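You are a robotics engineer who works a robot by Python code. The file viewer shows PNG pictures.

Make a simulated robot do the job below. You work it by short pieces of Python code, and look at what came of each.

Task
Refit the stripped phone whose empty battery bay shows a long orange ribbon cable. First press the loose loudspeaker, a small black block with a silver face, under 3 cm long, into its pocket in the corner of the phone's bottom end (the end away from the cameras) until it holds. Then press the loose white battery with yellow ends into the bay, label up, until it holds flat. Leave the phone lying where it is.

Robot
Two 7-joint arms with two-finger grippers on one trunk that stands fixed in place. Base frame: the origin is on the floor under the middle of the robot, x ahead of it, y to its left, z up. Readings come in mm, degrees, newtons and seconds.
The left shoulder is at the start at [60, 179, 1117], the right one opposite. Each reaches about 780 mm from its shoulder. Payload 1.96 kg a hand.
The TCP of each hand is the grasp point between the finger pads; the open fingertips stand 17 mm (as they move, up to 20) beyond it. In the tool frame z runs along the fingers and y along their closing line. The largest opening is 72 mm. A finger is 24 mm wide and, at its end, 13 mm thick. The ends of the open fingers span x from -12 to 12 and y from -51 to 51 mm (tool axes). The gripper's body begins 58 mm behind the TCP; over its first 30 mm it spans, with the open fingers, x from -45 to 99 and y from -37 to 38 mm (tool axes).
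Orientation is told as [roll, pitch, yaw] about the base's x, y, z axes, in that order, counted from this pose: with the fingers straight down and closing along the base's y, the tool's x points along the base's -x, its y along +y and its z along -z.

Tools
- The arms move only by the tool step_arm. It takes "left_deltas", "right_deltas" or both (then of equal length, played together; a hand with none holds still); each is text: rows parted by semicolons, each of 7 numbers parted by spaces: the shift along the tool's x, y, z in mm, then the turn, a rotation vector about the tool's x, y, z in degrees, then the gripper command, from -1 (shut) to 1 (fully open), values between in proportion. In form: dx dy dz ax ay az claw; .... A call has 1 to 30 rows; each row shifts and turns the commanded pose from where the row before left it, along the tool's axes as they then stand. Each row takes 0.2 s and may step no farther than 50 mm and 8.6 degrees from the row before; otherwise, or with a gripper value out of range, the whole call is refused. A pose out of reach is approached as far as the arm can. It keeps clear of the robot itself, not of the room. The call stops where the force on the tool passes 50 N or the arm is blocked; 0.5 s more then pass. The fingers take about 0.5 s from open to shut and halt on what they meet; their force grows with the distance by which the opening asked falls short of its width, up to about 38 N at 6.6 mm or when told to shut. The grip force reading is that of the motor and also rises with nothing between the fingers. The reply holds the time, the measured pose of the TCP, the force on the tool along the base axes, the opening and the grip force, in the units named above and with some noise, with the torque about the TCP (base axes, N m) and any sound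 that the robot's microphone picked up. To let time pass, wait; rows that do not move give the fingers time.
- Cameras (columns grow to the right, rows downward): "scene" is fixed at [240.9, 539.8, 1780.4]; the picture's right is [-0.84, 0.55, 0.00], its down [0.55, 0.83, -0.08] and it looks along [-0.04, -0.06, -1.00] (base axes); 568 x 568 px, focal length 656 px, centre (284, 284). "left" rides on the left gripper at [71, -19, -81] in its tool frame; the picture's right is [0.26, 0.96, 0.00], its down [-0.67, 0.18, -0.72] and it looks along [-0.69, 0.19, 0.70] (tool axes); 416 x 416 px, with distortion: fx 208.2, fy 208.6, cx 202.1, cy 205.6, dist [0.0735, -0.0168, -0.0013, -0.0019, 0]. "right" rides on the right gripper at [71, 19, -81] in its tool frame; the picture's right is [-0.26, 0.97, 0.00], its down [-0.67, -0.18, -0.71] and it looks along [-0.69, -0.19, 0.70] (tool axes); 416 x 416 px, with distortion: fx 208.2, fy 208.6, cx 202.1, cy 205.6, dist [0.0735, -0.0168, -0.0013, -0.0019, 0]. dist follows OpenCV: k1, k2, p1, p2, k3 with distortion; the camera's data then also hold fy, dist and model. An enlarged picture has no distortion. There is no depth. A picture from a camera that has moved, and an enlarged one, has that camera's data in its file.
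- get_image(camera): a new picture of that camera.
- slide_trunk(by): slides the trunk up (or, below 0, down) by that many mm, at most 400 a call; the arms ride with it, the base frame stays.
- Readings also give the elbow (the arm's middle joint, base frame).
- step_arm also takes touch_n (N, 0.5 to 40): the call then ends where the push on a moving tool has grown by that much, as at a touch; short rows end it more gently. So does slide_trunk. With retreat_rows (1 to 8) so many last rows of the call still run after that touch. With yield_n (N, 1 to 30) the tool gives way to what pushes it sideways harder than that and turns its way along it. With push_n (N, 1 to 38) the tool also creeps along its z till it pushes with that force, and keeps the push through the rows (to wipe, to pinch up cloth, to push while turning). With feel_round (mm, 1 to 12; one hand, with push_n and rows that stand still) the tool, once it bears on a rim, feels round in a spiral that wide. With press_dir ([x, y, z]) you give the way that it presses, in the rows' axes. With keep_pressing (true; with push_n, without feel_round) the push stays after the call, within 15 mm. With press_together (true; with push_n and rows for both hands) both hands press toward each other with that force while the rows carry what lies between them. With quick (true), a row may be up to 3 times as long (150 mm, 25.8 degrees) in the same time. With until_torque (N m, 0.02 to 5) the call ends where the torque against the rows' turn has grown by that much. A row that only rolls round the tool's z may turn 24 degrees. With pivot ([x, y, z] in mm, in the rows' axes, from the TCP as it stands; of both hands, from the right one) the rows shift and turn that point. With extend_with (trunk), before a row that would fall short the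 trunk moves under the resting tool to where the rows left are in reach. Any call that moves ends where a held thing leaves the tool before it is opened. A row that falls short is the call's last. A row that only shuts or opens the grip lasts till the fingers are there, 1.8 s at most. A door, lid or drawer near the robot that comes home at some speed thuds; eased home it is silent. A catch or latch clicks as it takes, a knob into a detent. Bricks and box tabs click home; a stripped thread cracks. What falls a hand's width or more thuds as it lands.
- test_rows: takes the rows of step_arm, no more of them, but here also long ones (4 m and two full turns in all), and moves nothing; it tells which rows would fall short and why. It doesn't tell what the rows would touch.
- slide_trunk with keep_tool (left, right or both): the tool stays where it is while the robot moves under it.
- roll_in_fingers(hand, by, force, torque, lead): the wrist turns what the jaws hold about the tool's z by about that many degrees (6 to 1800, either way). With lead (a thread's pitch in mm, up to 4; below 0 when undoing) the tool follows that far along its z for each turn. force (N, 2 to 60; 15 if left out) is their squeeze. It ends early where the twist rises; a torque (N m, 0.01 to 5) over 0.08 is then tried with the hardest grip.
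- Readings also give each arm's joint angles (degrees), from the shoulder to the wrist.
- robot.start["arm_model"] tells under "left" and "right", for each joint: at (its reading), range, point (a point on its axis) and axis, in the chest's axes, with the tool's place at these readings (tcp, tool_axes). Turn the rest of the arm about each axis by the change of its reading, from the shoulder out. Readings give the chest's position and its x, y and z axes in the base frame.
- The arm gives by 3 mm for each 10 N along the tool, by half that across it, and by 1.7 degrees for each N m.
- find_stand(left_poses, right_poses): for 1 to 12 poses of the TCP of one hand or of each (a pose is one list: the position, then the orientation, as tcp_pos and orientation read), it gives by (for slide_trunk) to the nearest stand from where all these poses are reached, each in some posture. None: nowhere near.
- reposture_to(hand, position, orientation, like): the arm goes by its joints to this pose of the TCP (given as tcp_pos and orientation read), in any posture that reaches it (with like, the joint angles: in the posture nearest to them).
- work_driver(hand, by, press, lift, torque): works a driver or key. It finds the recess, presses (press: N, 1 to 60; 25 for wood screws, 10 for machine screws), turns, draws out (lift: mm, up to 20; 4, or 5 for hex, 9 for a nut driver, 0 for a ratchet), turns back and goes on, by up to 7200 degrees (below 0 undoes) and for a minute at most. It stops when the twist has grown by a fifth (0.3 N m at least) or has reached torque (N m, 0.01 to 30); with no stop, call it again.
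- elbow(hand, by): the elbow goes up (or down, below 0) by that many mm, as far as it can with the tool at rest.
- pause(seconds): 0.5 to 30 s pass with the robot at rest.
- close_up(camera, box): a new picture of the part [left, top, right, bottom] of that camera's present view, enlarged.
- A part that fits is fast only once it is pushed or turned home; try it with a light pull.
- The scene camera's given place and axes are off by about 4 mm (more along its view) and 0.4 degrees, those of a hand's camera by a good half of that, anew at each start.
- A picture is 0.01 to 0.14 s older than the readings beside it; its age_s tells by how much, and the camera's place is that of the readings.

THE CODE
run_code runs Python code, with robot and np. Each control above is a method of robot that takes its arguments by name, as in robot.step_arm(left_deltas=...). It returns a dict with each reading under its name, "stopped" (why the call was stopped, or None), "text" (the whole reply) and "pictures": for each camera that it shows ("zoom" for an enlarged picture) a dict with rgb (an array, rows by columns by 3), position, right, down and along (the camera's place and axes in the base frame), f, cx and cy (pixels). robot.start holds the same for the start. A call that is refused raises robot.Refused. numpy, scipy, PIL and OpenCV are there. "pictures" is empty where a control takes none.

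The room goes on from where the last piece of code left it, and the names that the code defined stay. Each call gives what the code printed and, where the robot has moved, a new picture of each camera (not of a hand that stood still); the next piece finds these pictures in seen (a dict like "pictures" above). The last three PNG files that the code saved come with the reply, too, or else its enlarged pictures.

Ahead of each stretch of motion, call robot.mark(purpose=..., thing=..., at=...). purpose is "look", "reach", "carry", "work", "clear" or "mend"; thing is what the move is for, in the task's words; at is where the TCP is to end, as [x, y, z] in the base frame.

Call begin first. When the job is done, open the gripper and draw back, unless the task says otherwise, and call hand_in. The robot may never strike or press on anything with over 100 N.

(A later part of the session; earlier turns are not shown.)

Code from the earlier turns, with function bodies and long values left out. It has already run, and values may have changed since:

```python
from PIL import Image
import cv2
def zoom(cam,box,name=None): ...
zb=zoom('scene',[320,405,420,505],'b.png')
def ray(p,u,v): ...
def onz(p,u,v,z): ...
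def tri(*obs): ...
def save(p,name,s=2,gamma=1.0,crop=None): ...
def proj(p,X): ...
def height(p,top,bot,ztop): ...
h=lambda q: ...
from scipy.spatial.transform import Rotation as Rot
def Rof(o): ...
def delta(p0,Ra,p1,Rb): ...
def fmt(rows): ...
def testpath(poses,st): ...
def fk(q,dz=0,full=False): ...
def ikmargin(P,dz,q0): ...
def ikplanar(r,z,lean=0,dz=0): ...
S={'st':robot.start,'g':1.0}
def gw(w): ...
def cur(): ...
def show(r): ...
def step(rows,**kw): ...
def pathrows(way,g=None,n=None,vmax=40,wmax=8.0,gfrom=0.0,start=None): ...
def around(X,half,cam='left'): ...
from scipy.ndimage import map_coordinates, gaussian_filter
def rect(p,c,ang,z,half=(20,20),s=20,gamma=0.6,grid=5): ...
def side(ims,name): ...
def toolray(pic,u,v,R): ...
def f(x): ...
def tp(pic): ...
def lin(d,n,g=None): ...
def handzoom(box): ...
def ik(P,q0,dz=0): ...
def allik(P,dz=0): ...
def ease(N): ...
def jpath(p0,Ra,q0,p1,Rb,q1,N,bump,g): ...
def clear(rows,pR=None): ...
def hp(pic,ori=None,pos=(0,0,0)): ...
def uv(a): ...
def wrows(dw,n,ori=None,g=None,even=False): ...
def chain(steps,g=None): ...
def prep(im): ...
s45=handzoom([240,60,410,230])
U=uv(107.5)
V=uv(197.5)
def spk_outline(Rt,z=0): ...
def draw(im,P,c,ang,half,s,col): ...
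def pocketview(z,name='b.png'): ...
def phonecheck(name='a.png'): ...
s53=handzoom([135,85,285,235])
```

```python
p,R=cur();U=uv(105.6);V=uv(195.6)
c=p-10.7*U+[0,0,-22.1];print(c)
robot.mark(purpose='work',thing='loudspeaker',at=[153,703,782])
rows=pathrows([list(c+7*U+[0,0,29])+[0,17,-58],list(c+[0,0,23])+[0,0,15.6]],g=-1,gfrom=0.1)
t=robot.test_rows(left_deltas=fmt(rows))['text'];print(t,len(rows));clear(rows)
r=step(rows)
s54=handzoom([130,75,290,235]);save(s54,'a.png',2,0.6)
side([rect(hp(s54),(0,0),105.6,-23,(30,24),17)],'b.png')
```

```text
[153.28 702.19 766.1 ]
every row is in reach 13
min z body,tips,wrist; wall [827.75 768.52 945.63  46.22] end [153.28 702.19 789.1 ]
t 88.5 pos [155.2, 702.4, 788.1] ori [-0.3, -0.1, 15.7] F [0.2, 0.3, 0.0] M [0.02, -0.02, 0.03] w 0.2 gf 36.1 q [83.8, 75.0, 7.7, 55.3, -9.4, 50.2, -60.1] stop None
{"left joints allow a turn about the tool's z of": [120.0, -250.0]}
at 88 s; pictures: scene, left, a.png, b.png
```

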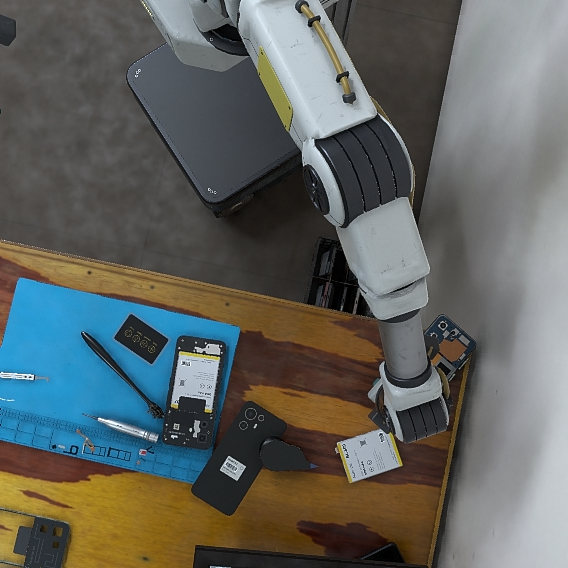

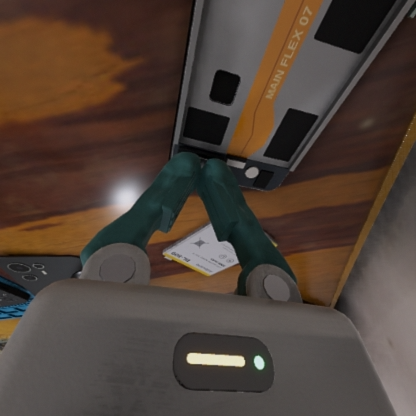

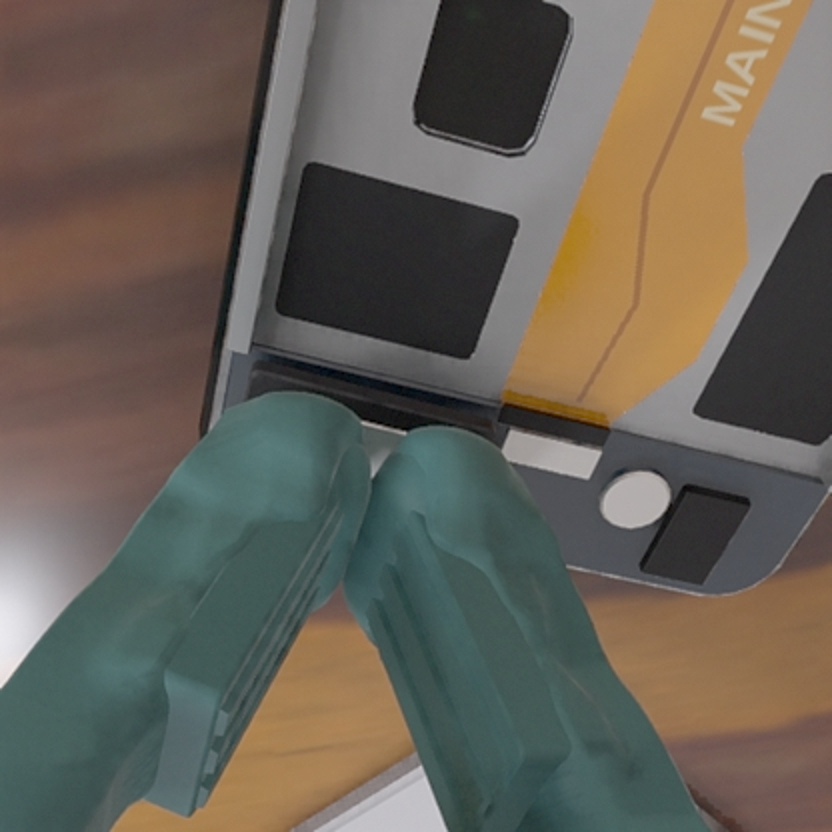

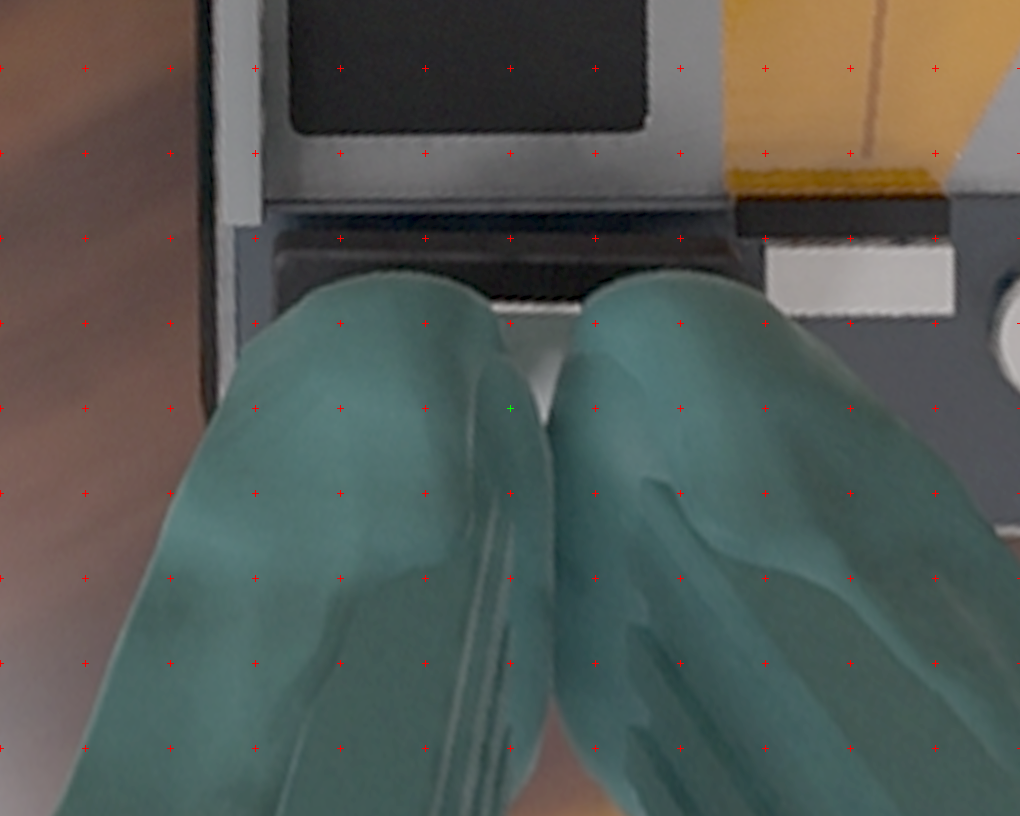

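```python
r=step(chain([([0,0,-2.5]+0.4*V,[0,0,0])]*2+[([0,0,-1.0],[0,0,0])]*9),touch_n=15)
print(r['text'][-500:])
s55=handzoom([130,75,290,235]);save(s55,'a.png',2,0.6)
side([rect(hp(s55),(0,0),105.6,-17,(30,24),17)],'b.png')
```

```text
t 91.3 pos [153.1, 705.3, 783.2] ori [-0.2, -0.1, 15.6] F [0.0, 0.7, 2.9] M [-0.01, -0.01, 0.02] w 0.2 gf 33.3 q [83.9, 76.3, 7.6, 53.9, -9.4, 50.3, -60.5] stop stopped in row 11 (left hand): the force on the tool changed by as much as was asked; the commanded pose now lies on the row's line, as far along as the tool got
{"left joints allow a turn about the tool's z of": [120.0, -250.0], 'heard': 'snap', 'stopped in row 11 (left hand)': "the force on the tool changed by as much as was asked; the commanded pose now lies on the row's line, as far along as the tool got"}
t_joint angles: [-28.6, 28.2, 7.4, 104.7, -4.7, 47.4, 38.2]
right_elbow: [197.0, -100.0, 1339.1]
left joints allow a turn about the tool's z of: [120.0, -250.0]
trunk travel left (down, up): [-662.0, 328.0]
chest position: [1.0, 2.8, 1116.2]
chest axes: [[1.0, 0.0001, -0.0008], [-0.0001, 1.0, -0.0018], [0.0008, 0.0018, 1.0]]
heard: snap
stopped in row 11 (left hand): the force on the tool changed by as much as was asked; the commanded pose now lies on the row's line, as far along as the tool got
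at 91 s; pictures: scene, left, a.png, b.png
```

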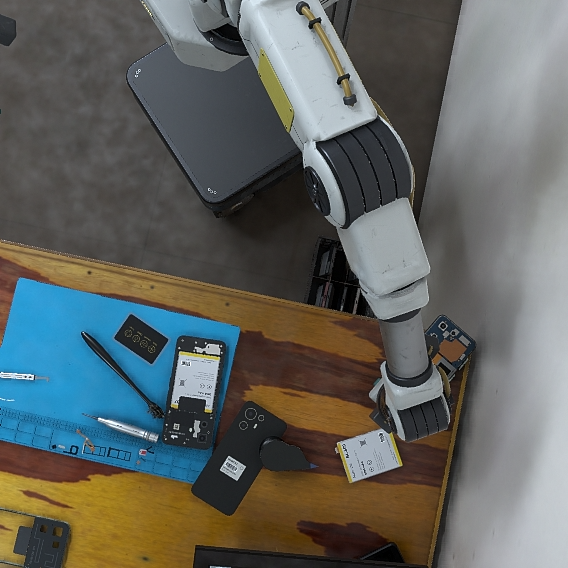

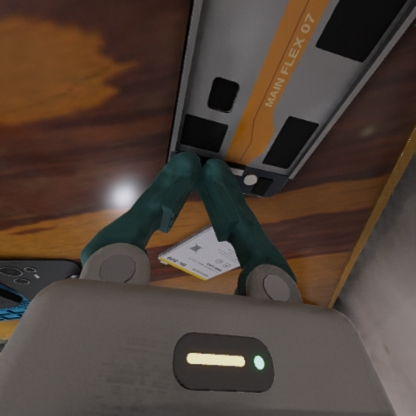

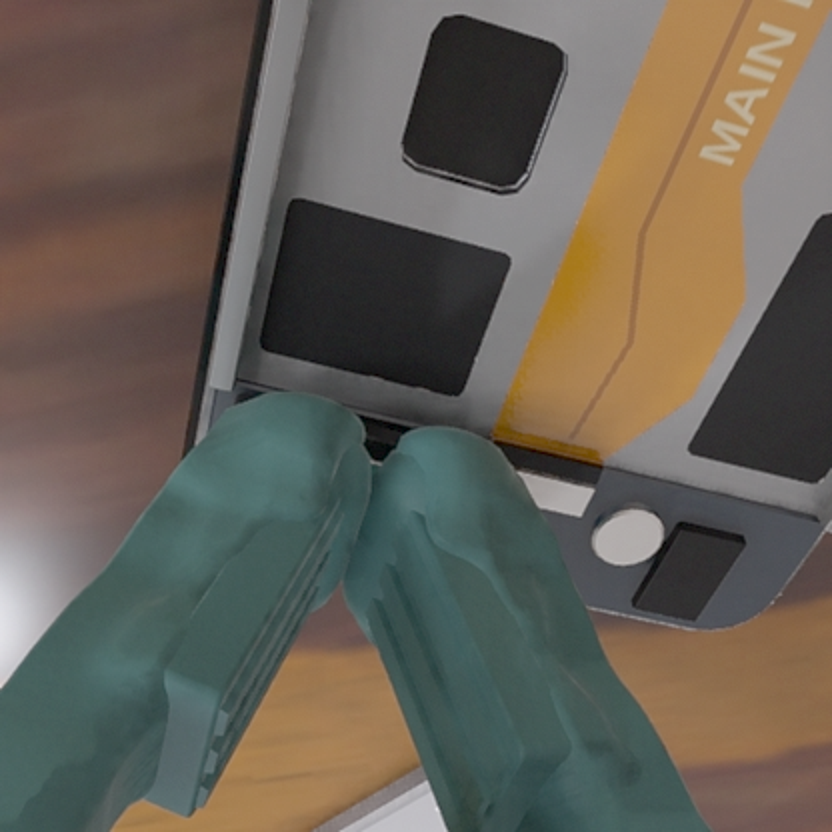

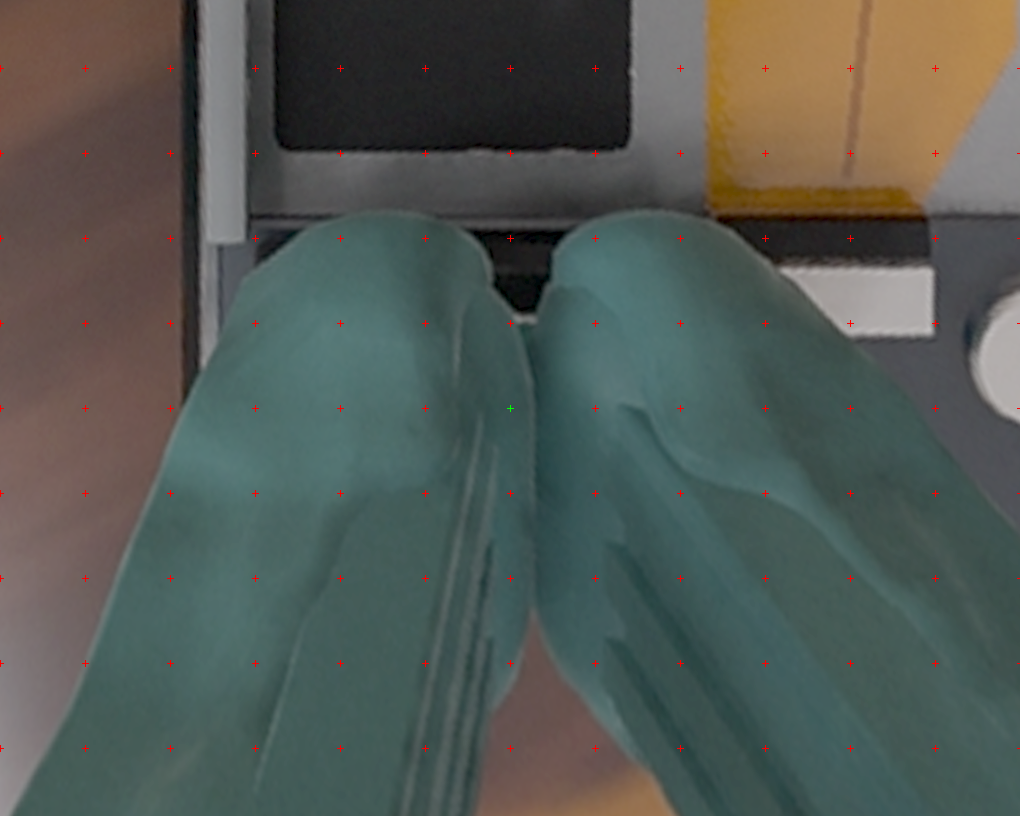

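```python
A=rect(zb,(231,764.9),-15.4,756,(52,40),8);B=rect(hp(s45,pos=s45['tcp'][:3]),(227,765),-15.4,765,(52,40),8)
side([A,B],'a.png')
ov=zoom('scene',[270,320,480,530]);side([rect(ov,(230,700),0,753,(130,130),3.5,grid=50)],'b.png')
for lean in [14,17,20]:
    print(lean,testpath([[170,712,812,0,0,70],[222,748,795,-lean,0,164],[222,748,783,-lean,0,164],[240,640,783,-lean,0,164]],S['st'])[:150],Rof([-lean,0,164])[:,2])
```

```text
14 every row is in reach [ 0.07  0.23 -0.97]
17 every row is in reach [ 0.08  0.28 -0.96]
20 every row is in reach [ 0.09  0.33 -0.94]
at 91 s; pictures: scene, a.png, b.png
```

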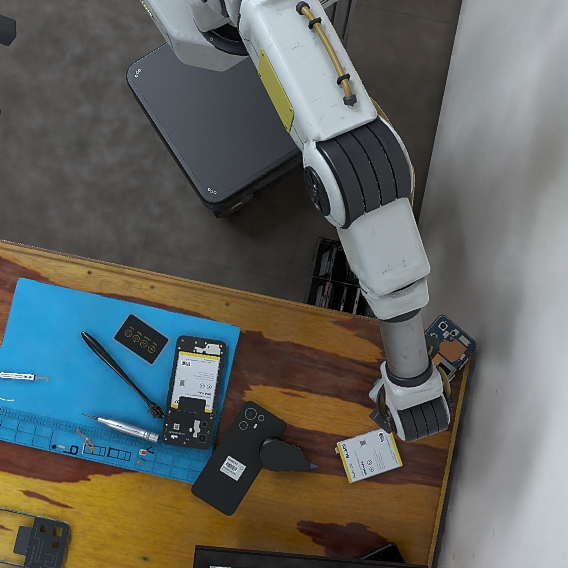

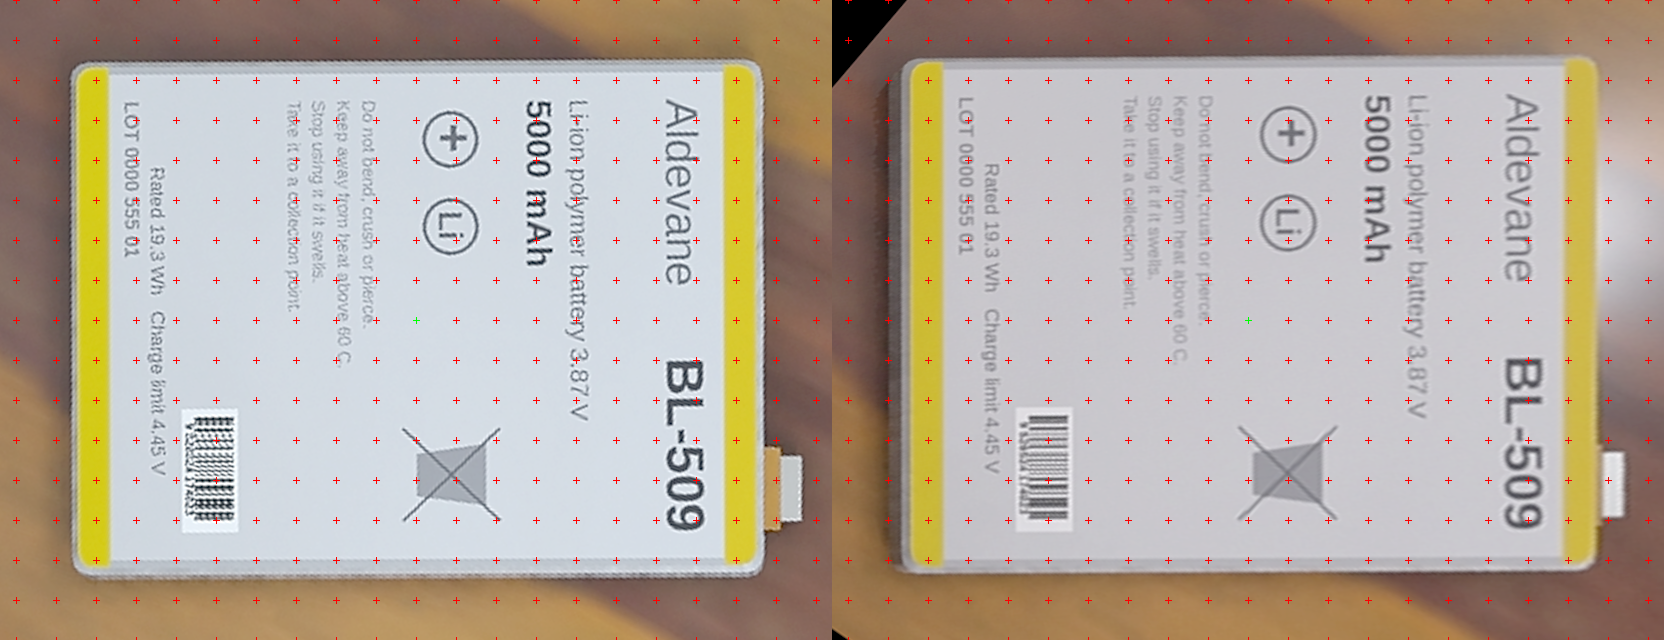

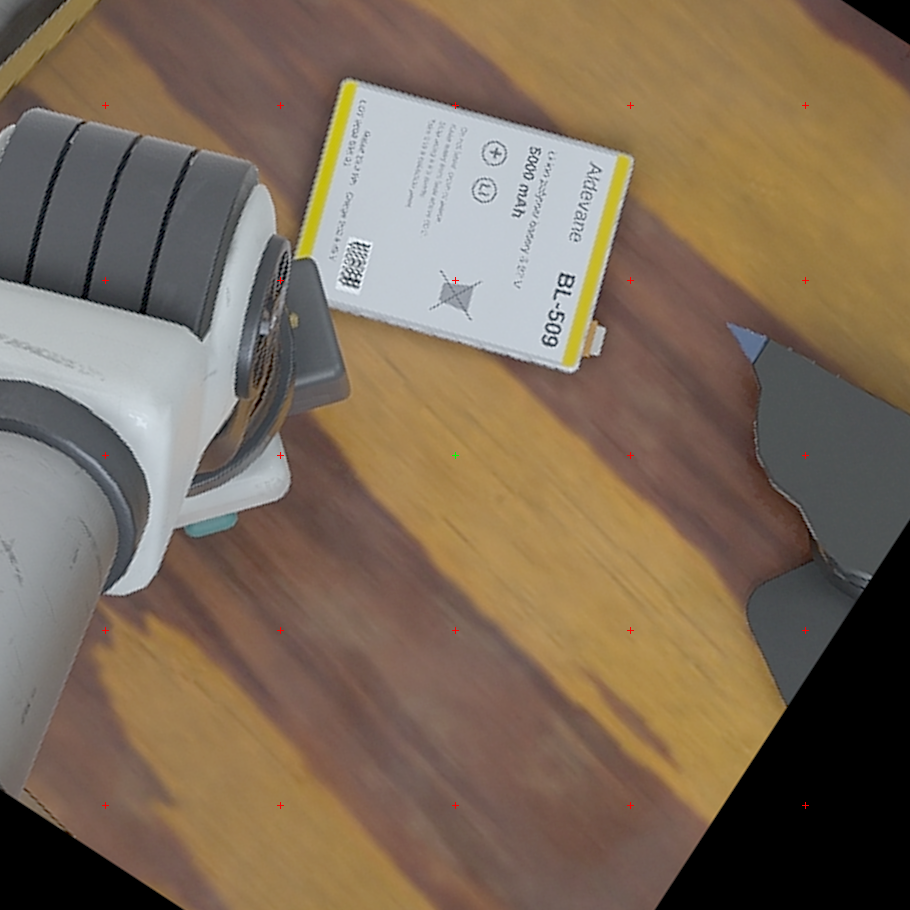

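```python
robot.mark(purpose='reach',thing='battery',at=[224,755,784])
p,R=cur()
rows=pathrows([[p[0]+1,p[1],p[2]+10,0,0,18],[180,715,806,-2,0,90],[224,754,791,-17,0,164.5]])
t=robot.test_rows(left_deltas=fmt(rows))['text'];print(t,len(rows));clear(rows)
assert t.startswith('every')
r=step(rows)
s56=handzoom([60,0,380,320])
zp5=zoom('scene',[375,378,425,428])
side([rect(hp(s56),(0,0),-15.4,-25,(55,55),8)],'a.png');save(zp5,'b.png',1.5,0.6)
```

```text
every row is in reach 21
min z body,tips,wrist; wall [834.77 766.77 954.7   64.01] end [224. 754. 791.]
t 95.9 pos [224.2, 752.2, 789.4] ori [-16.8, -0.1, 164.5] F [0.6, -0.1, 0.6] M [0.0, -0.01, -0.02] w 0.2 gf 36.4 q [66.0, 79.6, -17.3, 49.4, 25.0, 36.7, 79.5] stop None
{"left joints allow a turn about the tool's z of": [280.0, -100.0]}
at 96 s; pictures: scene, left, a.png, b.png
```

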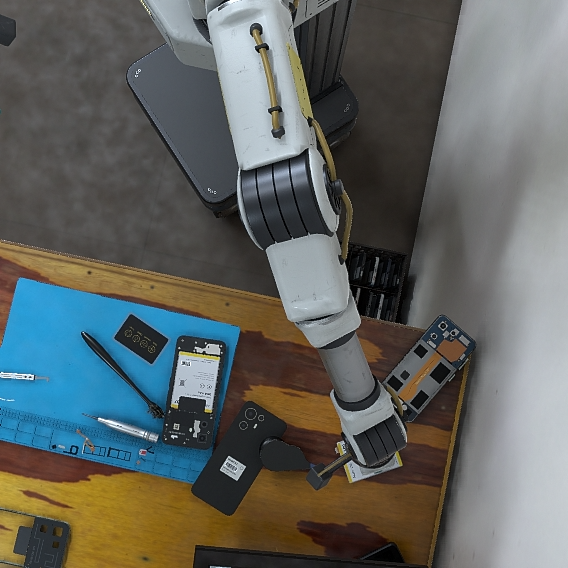

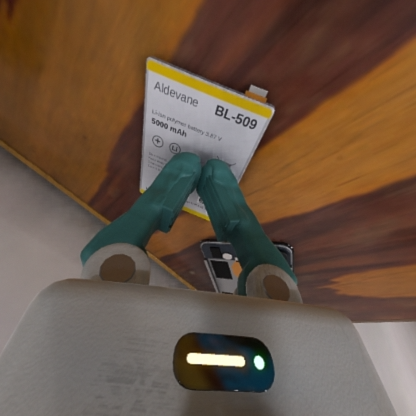

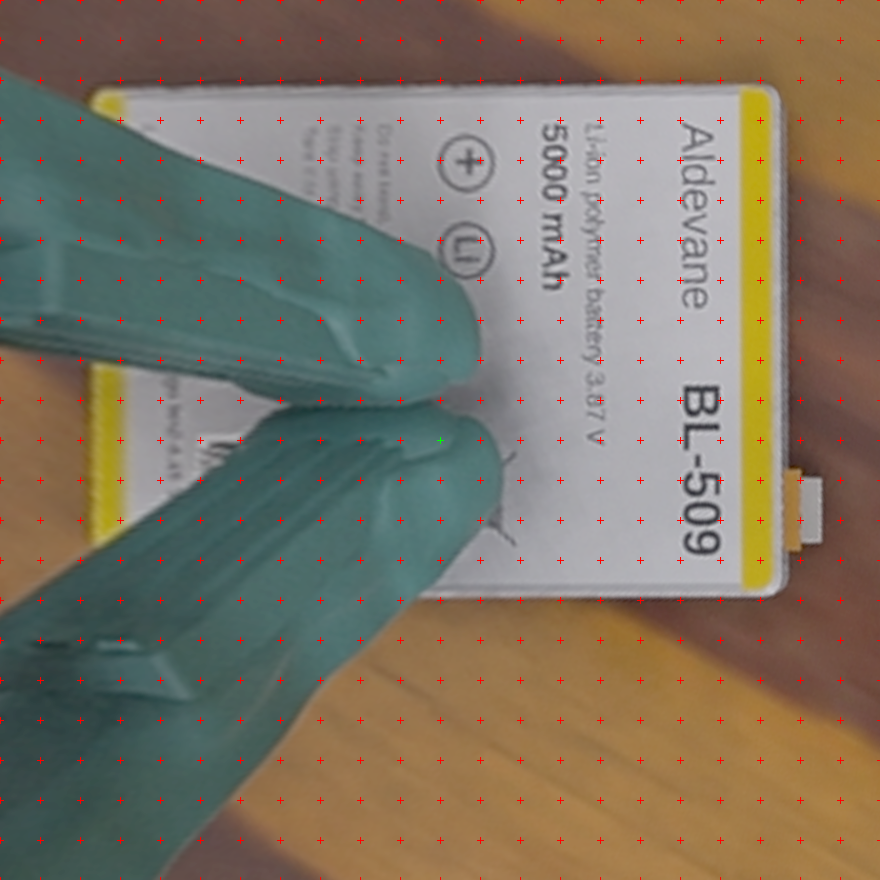

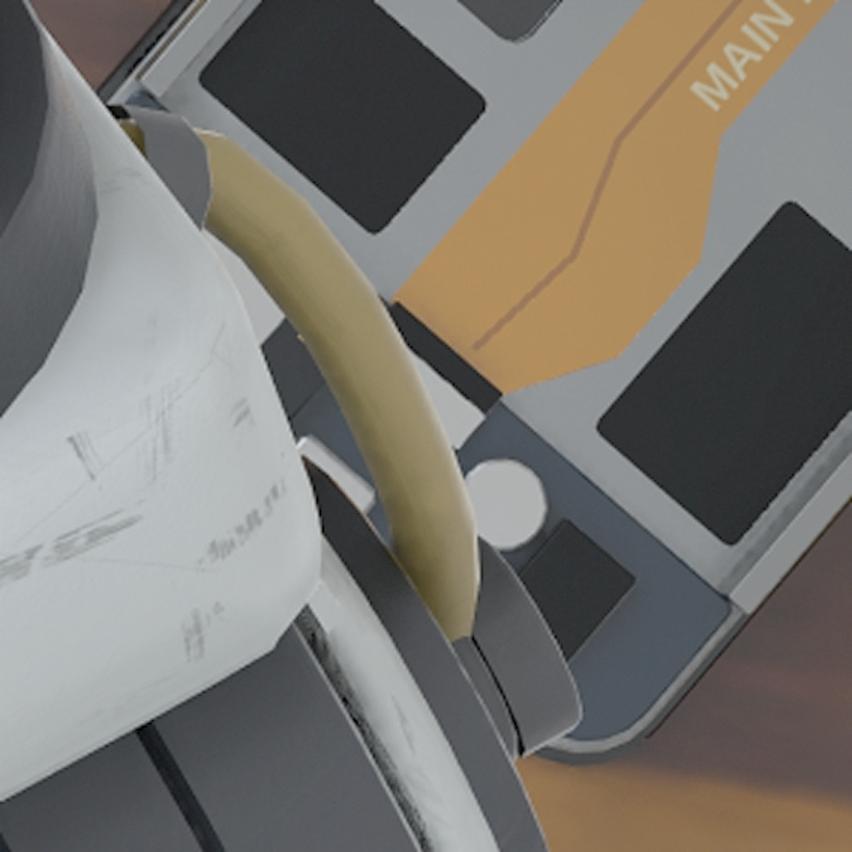

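```python
robot.mark(purpose='work',thing='battery',at=[233,643,783])
r=step(chain([([0,0,-2.3],[0,0,0])]*2+[([0,0,-1.0],[0,0,0])]*6),touch_n=3)
D=np.array([9,-110,0])/110.4;p,R=cur()
r=step(chain([(2*D,[0,0,0]),(5*D,[0,0,0]),(5*D,[0,0,0])]),push_n=5,press_dir=list(R.T@[0,0,-1]))
s57=handzoom([60,0,380,320])
side([rect(hp(s57),(0,0),-15.4,-18.2,(55,55),8)],'a.png')
```

```text
t 97.7 pos [224.3, 750.8, 782.5] ori [-16.7, -0.1, 164.3] F [-0.6, -0.2, 1.8] M [-0.02, 0.02, -0.01] w 0.2 gf 36.3 q [66.1, 80.9, -17.3, 48.3, 25.1, 36.6, 79.6] stop stopped in row 7 (left hand): the force on the tool changed by as much as was asked; the commanded pose now lies on the row's line, as far along as the tool got
{"left joints allow a turn about the tool's z of": [280.0, -100.0], 'stopped in row 7 (left hand)': "the force on the tool changed by as much as was asked; the commanded pose now lies on the row's line, as far along as the tool got"}
t 98.7 pos [226.9, 739.0, 782.9] ori [-17.0, -0.1, 164.4] F [0.1, 1.7, 6.5] M [0.05, 0.03, 0.03] w 0.2 gf 36.2 q [65.1, 77.7, -16.4, 54.9, 25.5, 33.0, 78.4] stop None
{"left joints allow a turn about the tool's z of": [290.0, -110.0]}
at 99 s; pictures: scene, left, a.png
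```

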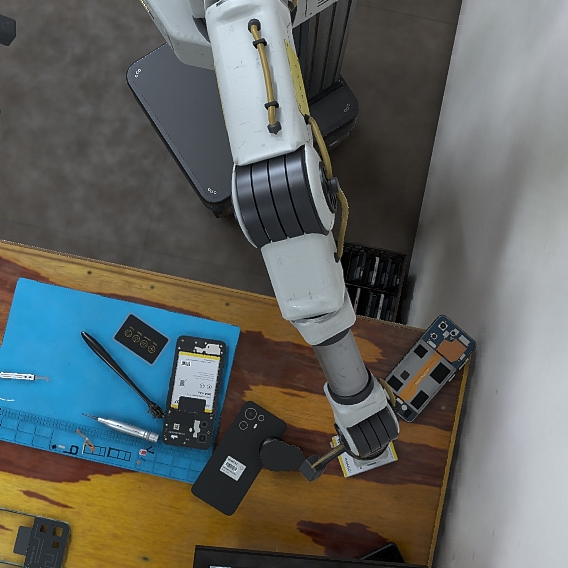

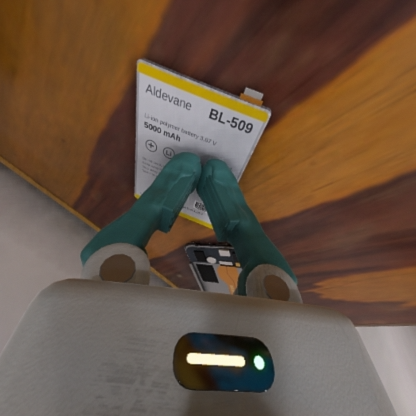

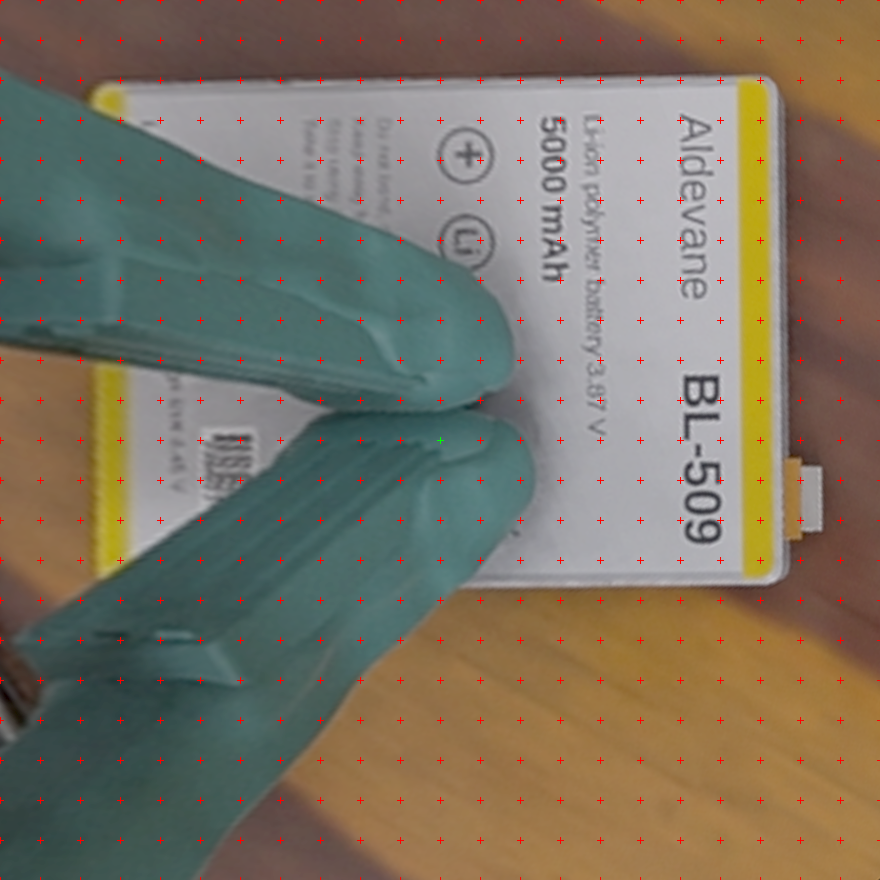

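```python
N=11;k=np.diff(ease(N));axr=uv(164.4)
r=step(chain([(95*ki*D-[0,0,0.9*ki],12*ki*axr) for ki in k]),push_n=5)
s58=handzoom([60,0,380,320])
side([rect(hp(s58),(0,0),-15.4,-17.2,(55,55),8)],'a.png')
```

```text
t 101.5 pos [234.7, 645.0, 781.6] ori [-5.2, -0.2, 164.6] F [-1.2, 2.4, 9.0] M [0.03, 0.0, -0.01] w 0.2 gf 35.6 q [58.1, 67.2, -16.4, 76.4, 25.3, 34.6, 80.0] stop None
{"left joints allow a turn about the tool's z of": [300.0, -110.0]}
at 102 s; pictures: scene, left, a.png
```

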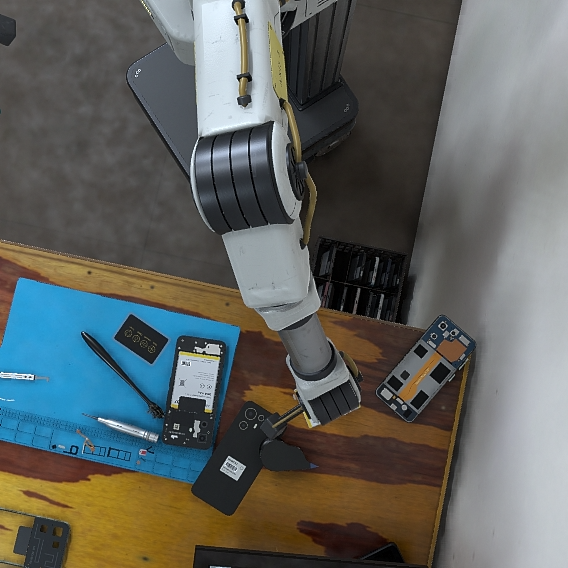

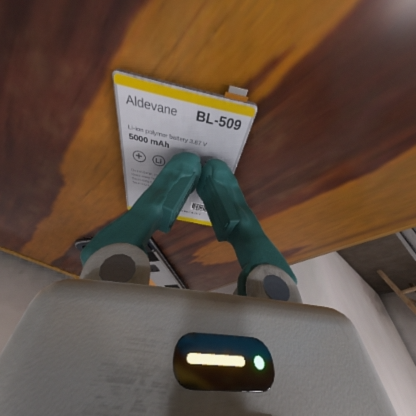

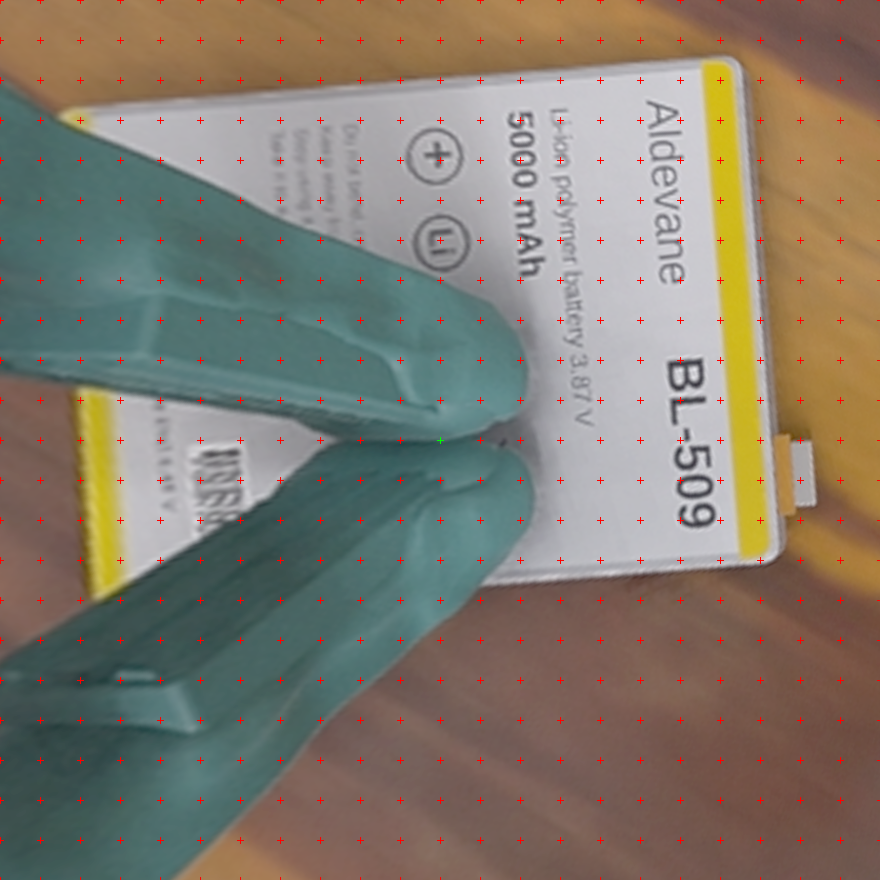

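```python
zp6=zoom('scene',[368,308,484,424]);zp7=zoom('scene',[373,376,425,428])
Image.fromarray(rect(zp7,(151.5,724.5),105.7,757,(40,16),20)).save('a.png')
Image.fromarray(rect(zp6,(98,709),105.7,757,(45,70),9)).save('b.png')
p,R=cur();c=p-3.1*uv(-15.4)+12.9*uv(74.6)
robot.mark(purpose='reach',thing='battery',at=[float(c[0]),float(c[1]),778])
rows=pathrows([[p[0],p[1]+1,p[2]+10,-4.5,0,165],[c[0],c[1],p[2]+11,0,0,169.1]],g=1,gfrom=0.15,n=5)
r=step(rows)
s59=handzoom([80,20,340,280])
side([rect(hp(s59),(0,0),-10.9,-25.5,(55,55),9)],'c.png')
```

```text
t 103.1 pos [234.9, 658.2, 790.2] ori [0.2, 0.1, 169.0] F [0.3, 0.0, -0.5] M [0.02, 0.02, -0.01] w 72.1 gf 0.1 q [58.8, 71.0, -18.8, 66.3, 25.0, 46.6, 85.9] stop None
{"left joints allow a turn about the tool's z of": [290.0, -100.0]}
at 103 s; pictures: scene, left, a.png, b.png, c.png
```

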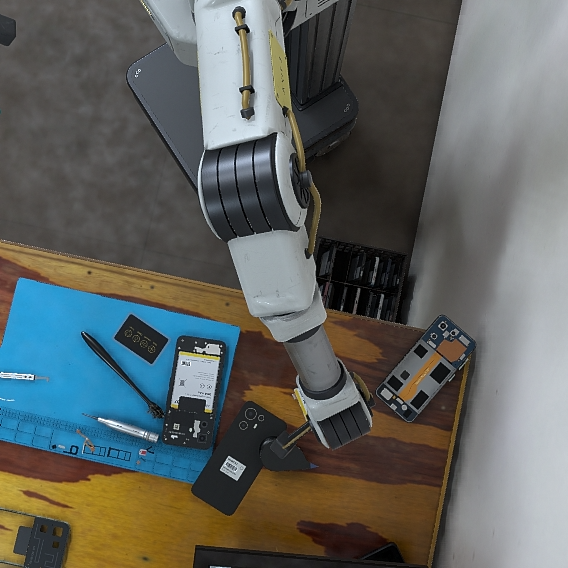

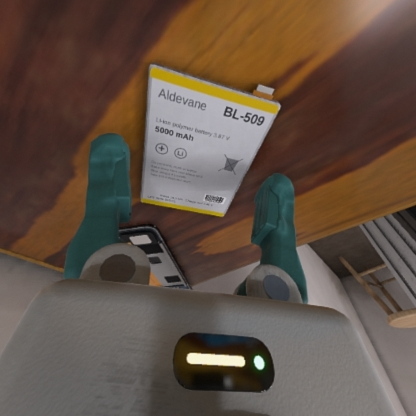

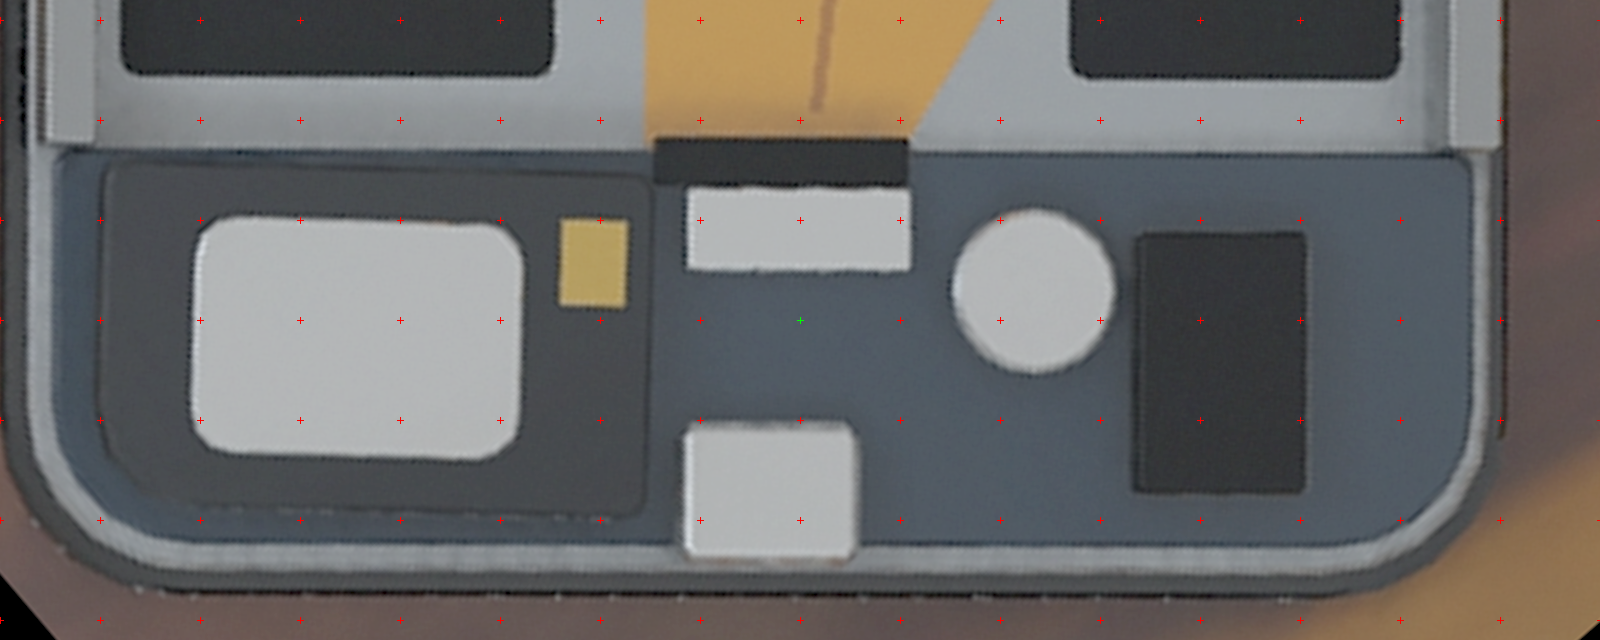

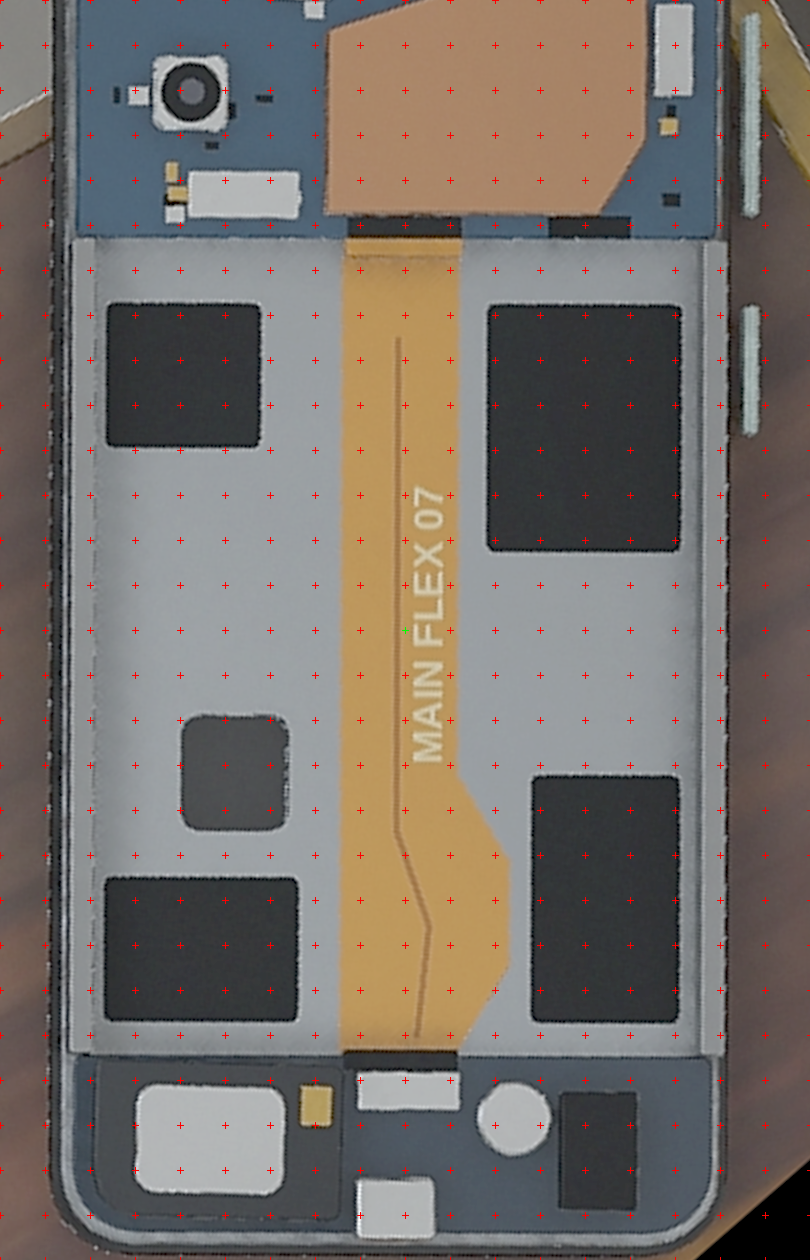

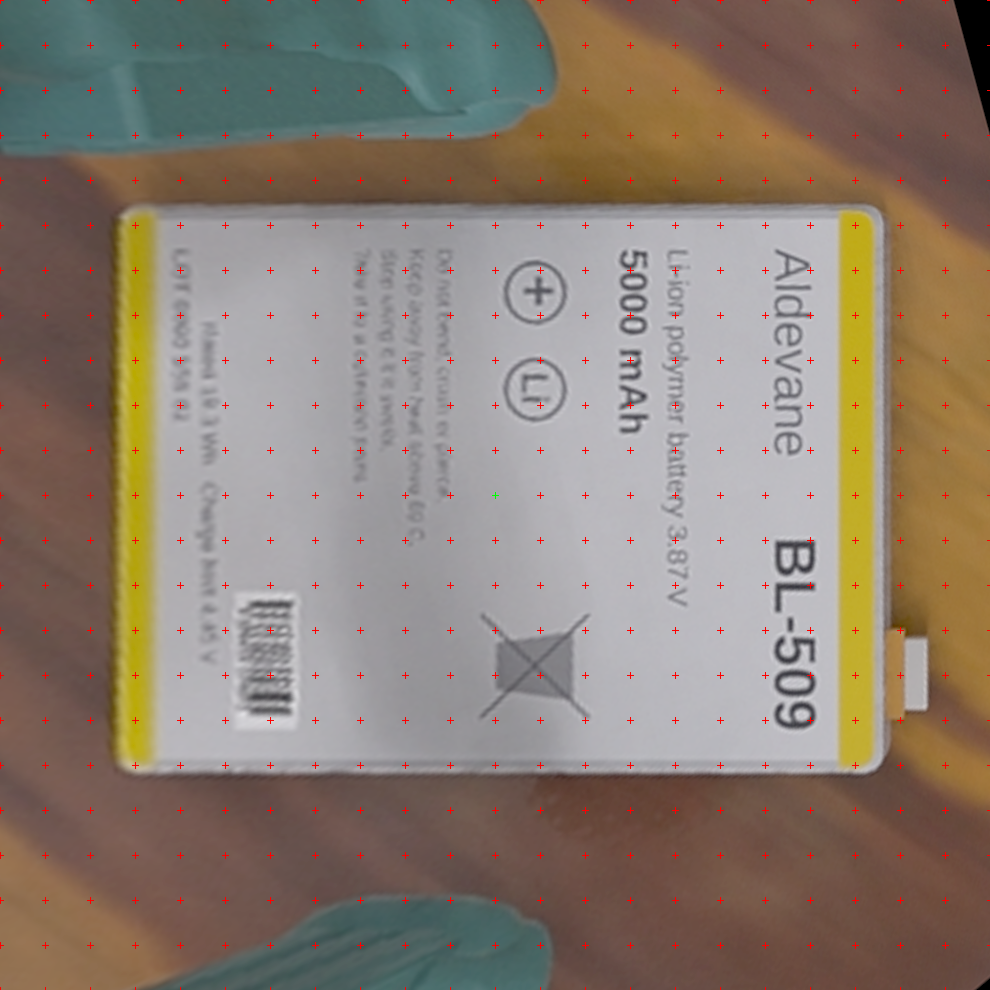

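```python
g=gw(68)
r=step(wrows(-0.65*uv(-10.9)+0.45*uv(79.1)+[0,0,-9.5],3,ori=[0,0,169.1],g=g,even=True)+wrows([0,0,-8],8,g=g,even=True),touch_n=3)
r=step(chain([([0,0,-1.0],[0,0,0],g)])+[[0,0,0,0,0,0,gw(59.5)]])
s60=handzoom([80,20,340,280]);save(s60,'a.png',2,0.6)
side([rect(hp(s60),(0,0),-10.9,-14,(55,55),9)],'c.png')
```

```text
t 105.3 pos [234.2, 659.0, 777.9] ori [0.2, 0.0, 169.0] F [-1.2, -0.5, 1.1] M [0.04, 0.01, -0.02] w 68.1 gf 0.0 q [59.2, 73.4, -18.6, 64.3, 25.2, 46.1, 86.1] stop stopped in row 9 (left hand): the force on the tool changed by as much as was asked; the commanded pose now lies on the row's line, as far along as the tool got
{"left joints allow a turn about the tool's z of": [290.0, -100.0], 'stopped in row 9 (left hand)': "the force on the tool changed by as much as was asked; the commanded pose now lies on the row's line, as far along as the tool got"}
t 106.3 pos [235.7, 660.9, 780.7] ori [0.3, 0.0, 169.0] F [0.6, 2.2, 9.2] M [-0.25, 0.05, 0.0] w 59.3 gf 5.7 q [59.2, 73.4, -18.8, 63.6, 25.1, 47.0, 86.4] stop None
{"left joints allow a turn about the tool's z of": [290.0, -100.0]}
at 106 s; pictures: scene, left, a.png, c.png
```

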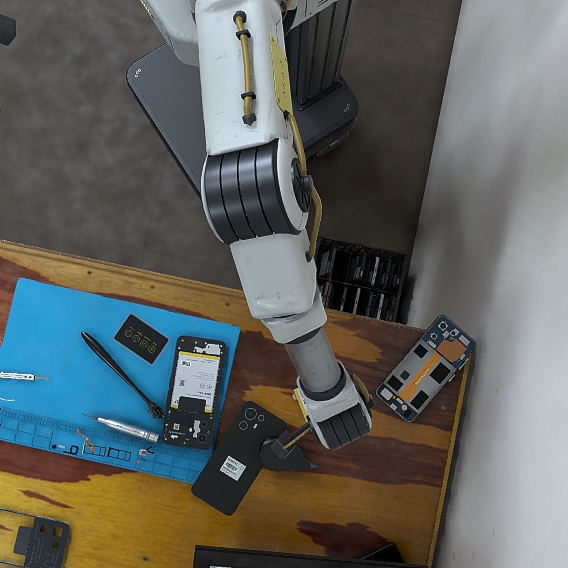

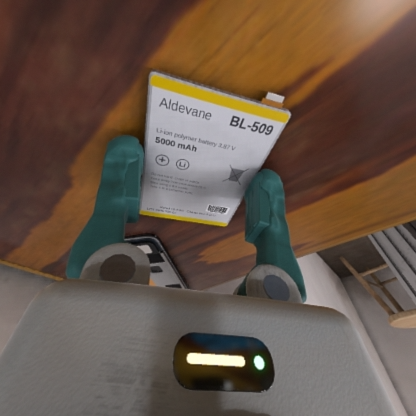

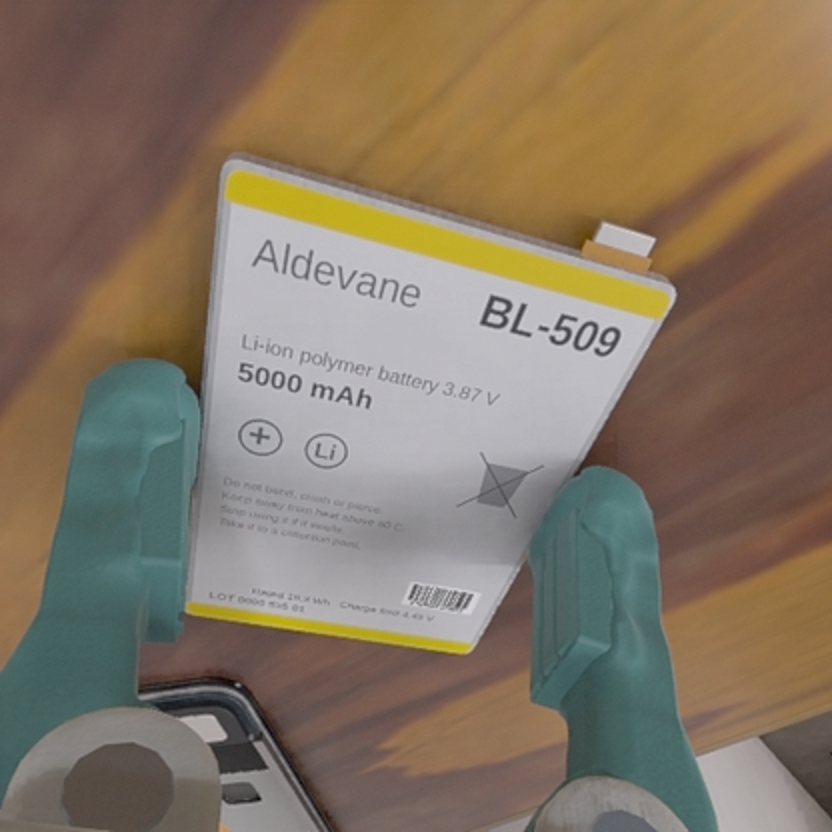

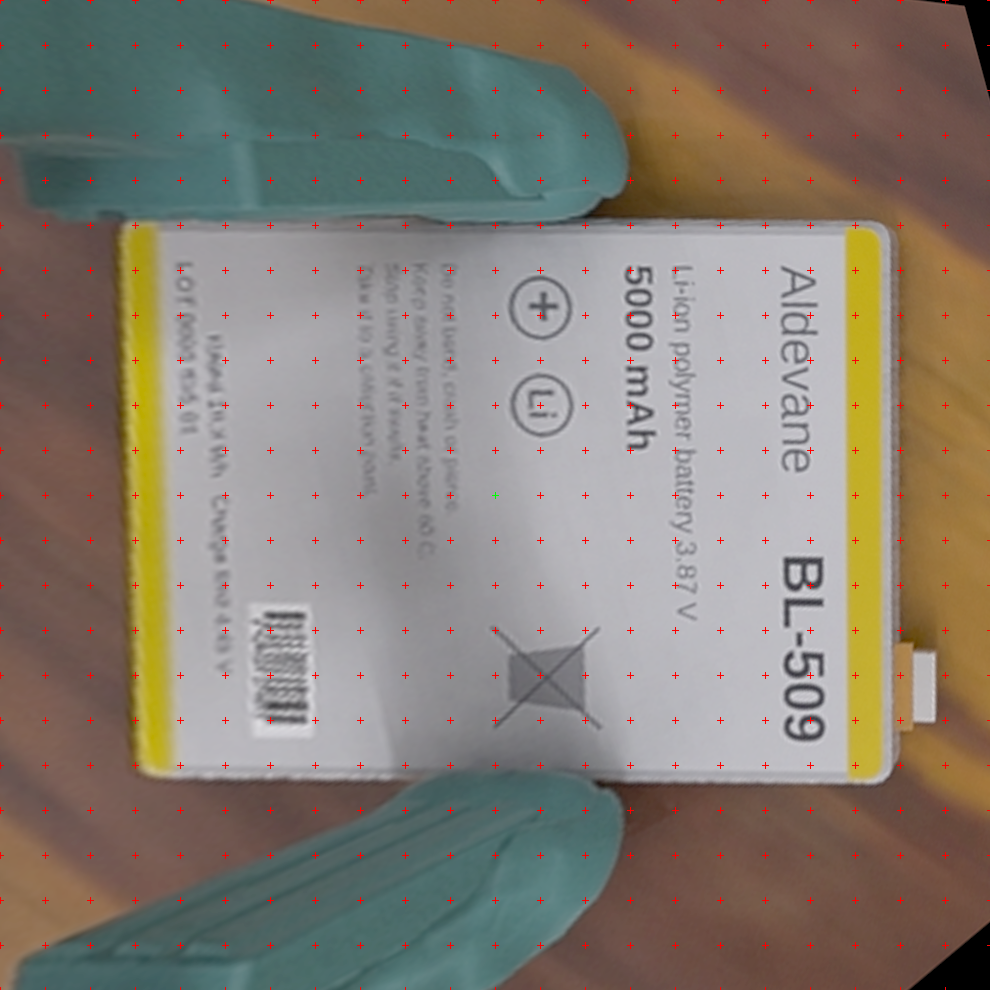

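```python
# label template in battery coordinates (x to the tab end, y left), from the scene view
TS=8;TH=(46,35)
T0=rect(zb,(231.15,764.95),-15.4,756,TH,TS,gamma=1,grid=0).astype(np.float32)
def feat(im,s): 
    g=np.log(im[...,2].astype(np.float32)+25);return gaussian_filter(g,s)-gaussian_filter(g,s*4)
GX,GY=np.meshgrid(np.arange(-TH[0]*TS,TH[0]*TS)/TS,-np.arange(-TH[1]*TS,TH[1]*TS)/TS)
def batview(q,x):
    Rb=Rot.from_euler('xyz',x[3:],degrees=True).as_matrix();P=x[:3]+GX[...,None]*Rb[:,0]+GY[...,None]*Rb[:,1]
    w=(proj(q,P)-0.5).astype(np.float32);return np.stack([map_coordinates(q['rgb'][...,c].astype(np.float32),[w[...,1],w[...,0]],order=1) for c in range(3)],-1)
def batfit(q,x0):
    x=np.array(x0,float)
    for s_ in (8,3):
        im=batview(q,x);bad=((im[...,1]>im[...,0]*1.2)|(im.sum(2)<10)).astype(np.uint8)
        m=(cv2.dilate(bad,np.ones((51,51),np.uint8))==0)&(np.abs(GX)<40)&(np.abs(GY)<29);m[::2]=False;m[:,::2]=False
        t=feat(T0,s_)[m];t=t/t.std()
        def f(x):
            v=feat(batview(q,x),s_)[m];return v/v.std()-t
        for it in range(6):
            e=f(x);J=np.array([(f(x+0.1*np.eye(6)[i])-e)/0.1 for i in range(6)]).T;dx=np.linalg.lstsq(J,-e,rcond=None)[0];x=x+dx
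            if np.abs(dx).max()<0.02: break
    print('fit',x,'rms',e.std());return x
b59=batfit(hp(s59),[-0.5,0.5,-26.8,0,0,-10.9])
b60=batfit(hp(s60),[0,-1,-15.3,1.4,0,-10.9])
save(handzoom([215,140,295,220]),'a.png',2,0.6);save(handzoom([95,115,175,195]),'b.png',2,0.6)
```

```text
fit [ -0.55   0.15 -26.69  -0.11   0.29 -11.17] rms 0.26728794
fit [ -0.08  -1.68 -15.32   2.     0.11 -11.57] rms 0.27002537
at 106 s; pictures: a.png, b.png
```

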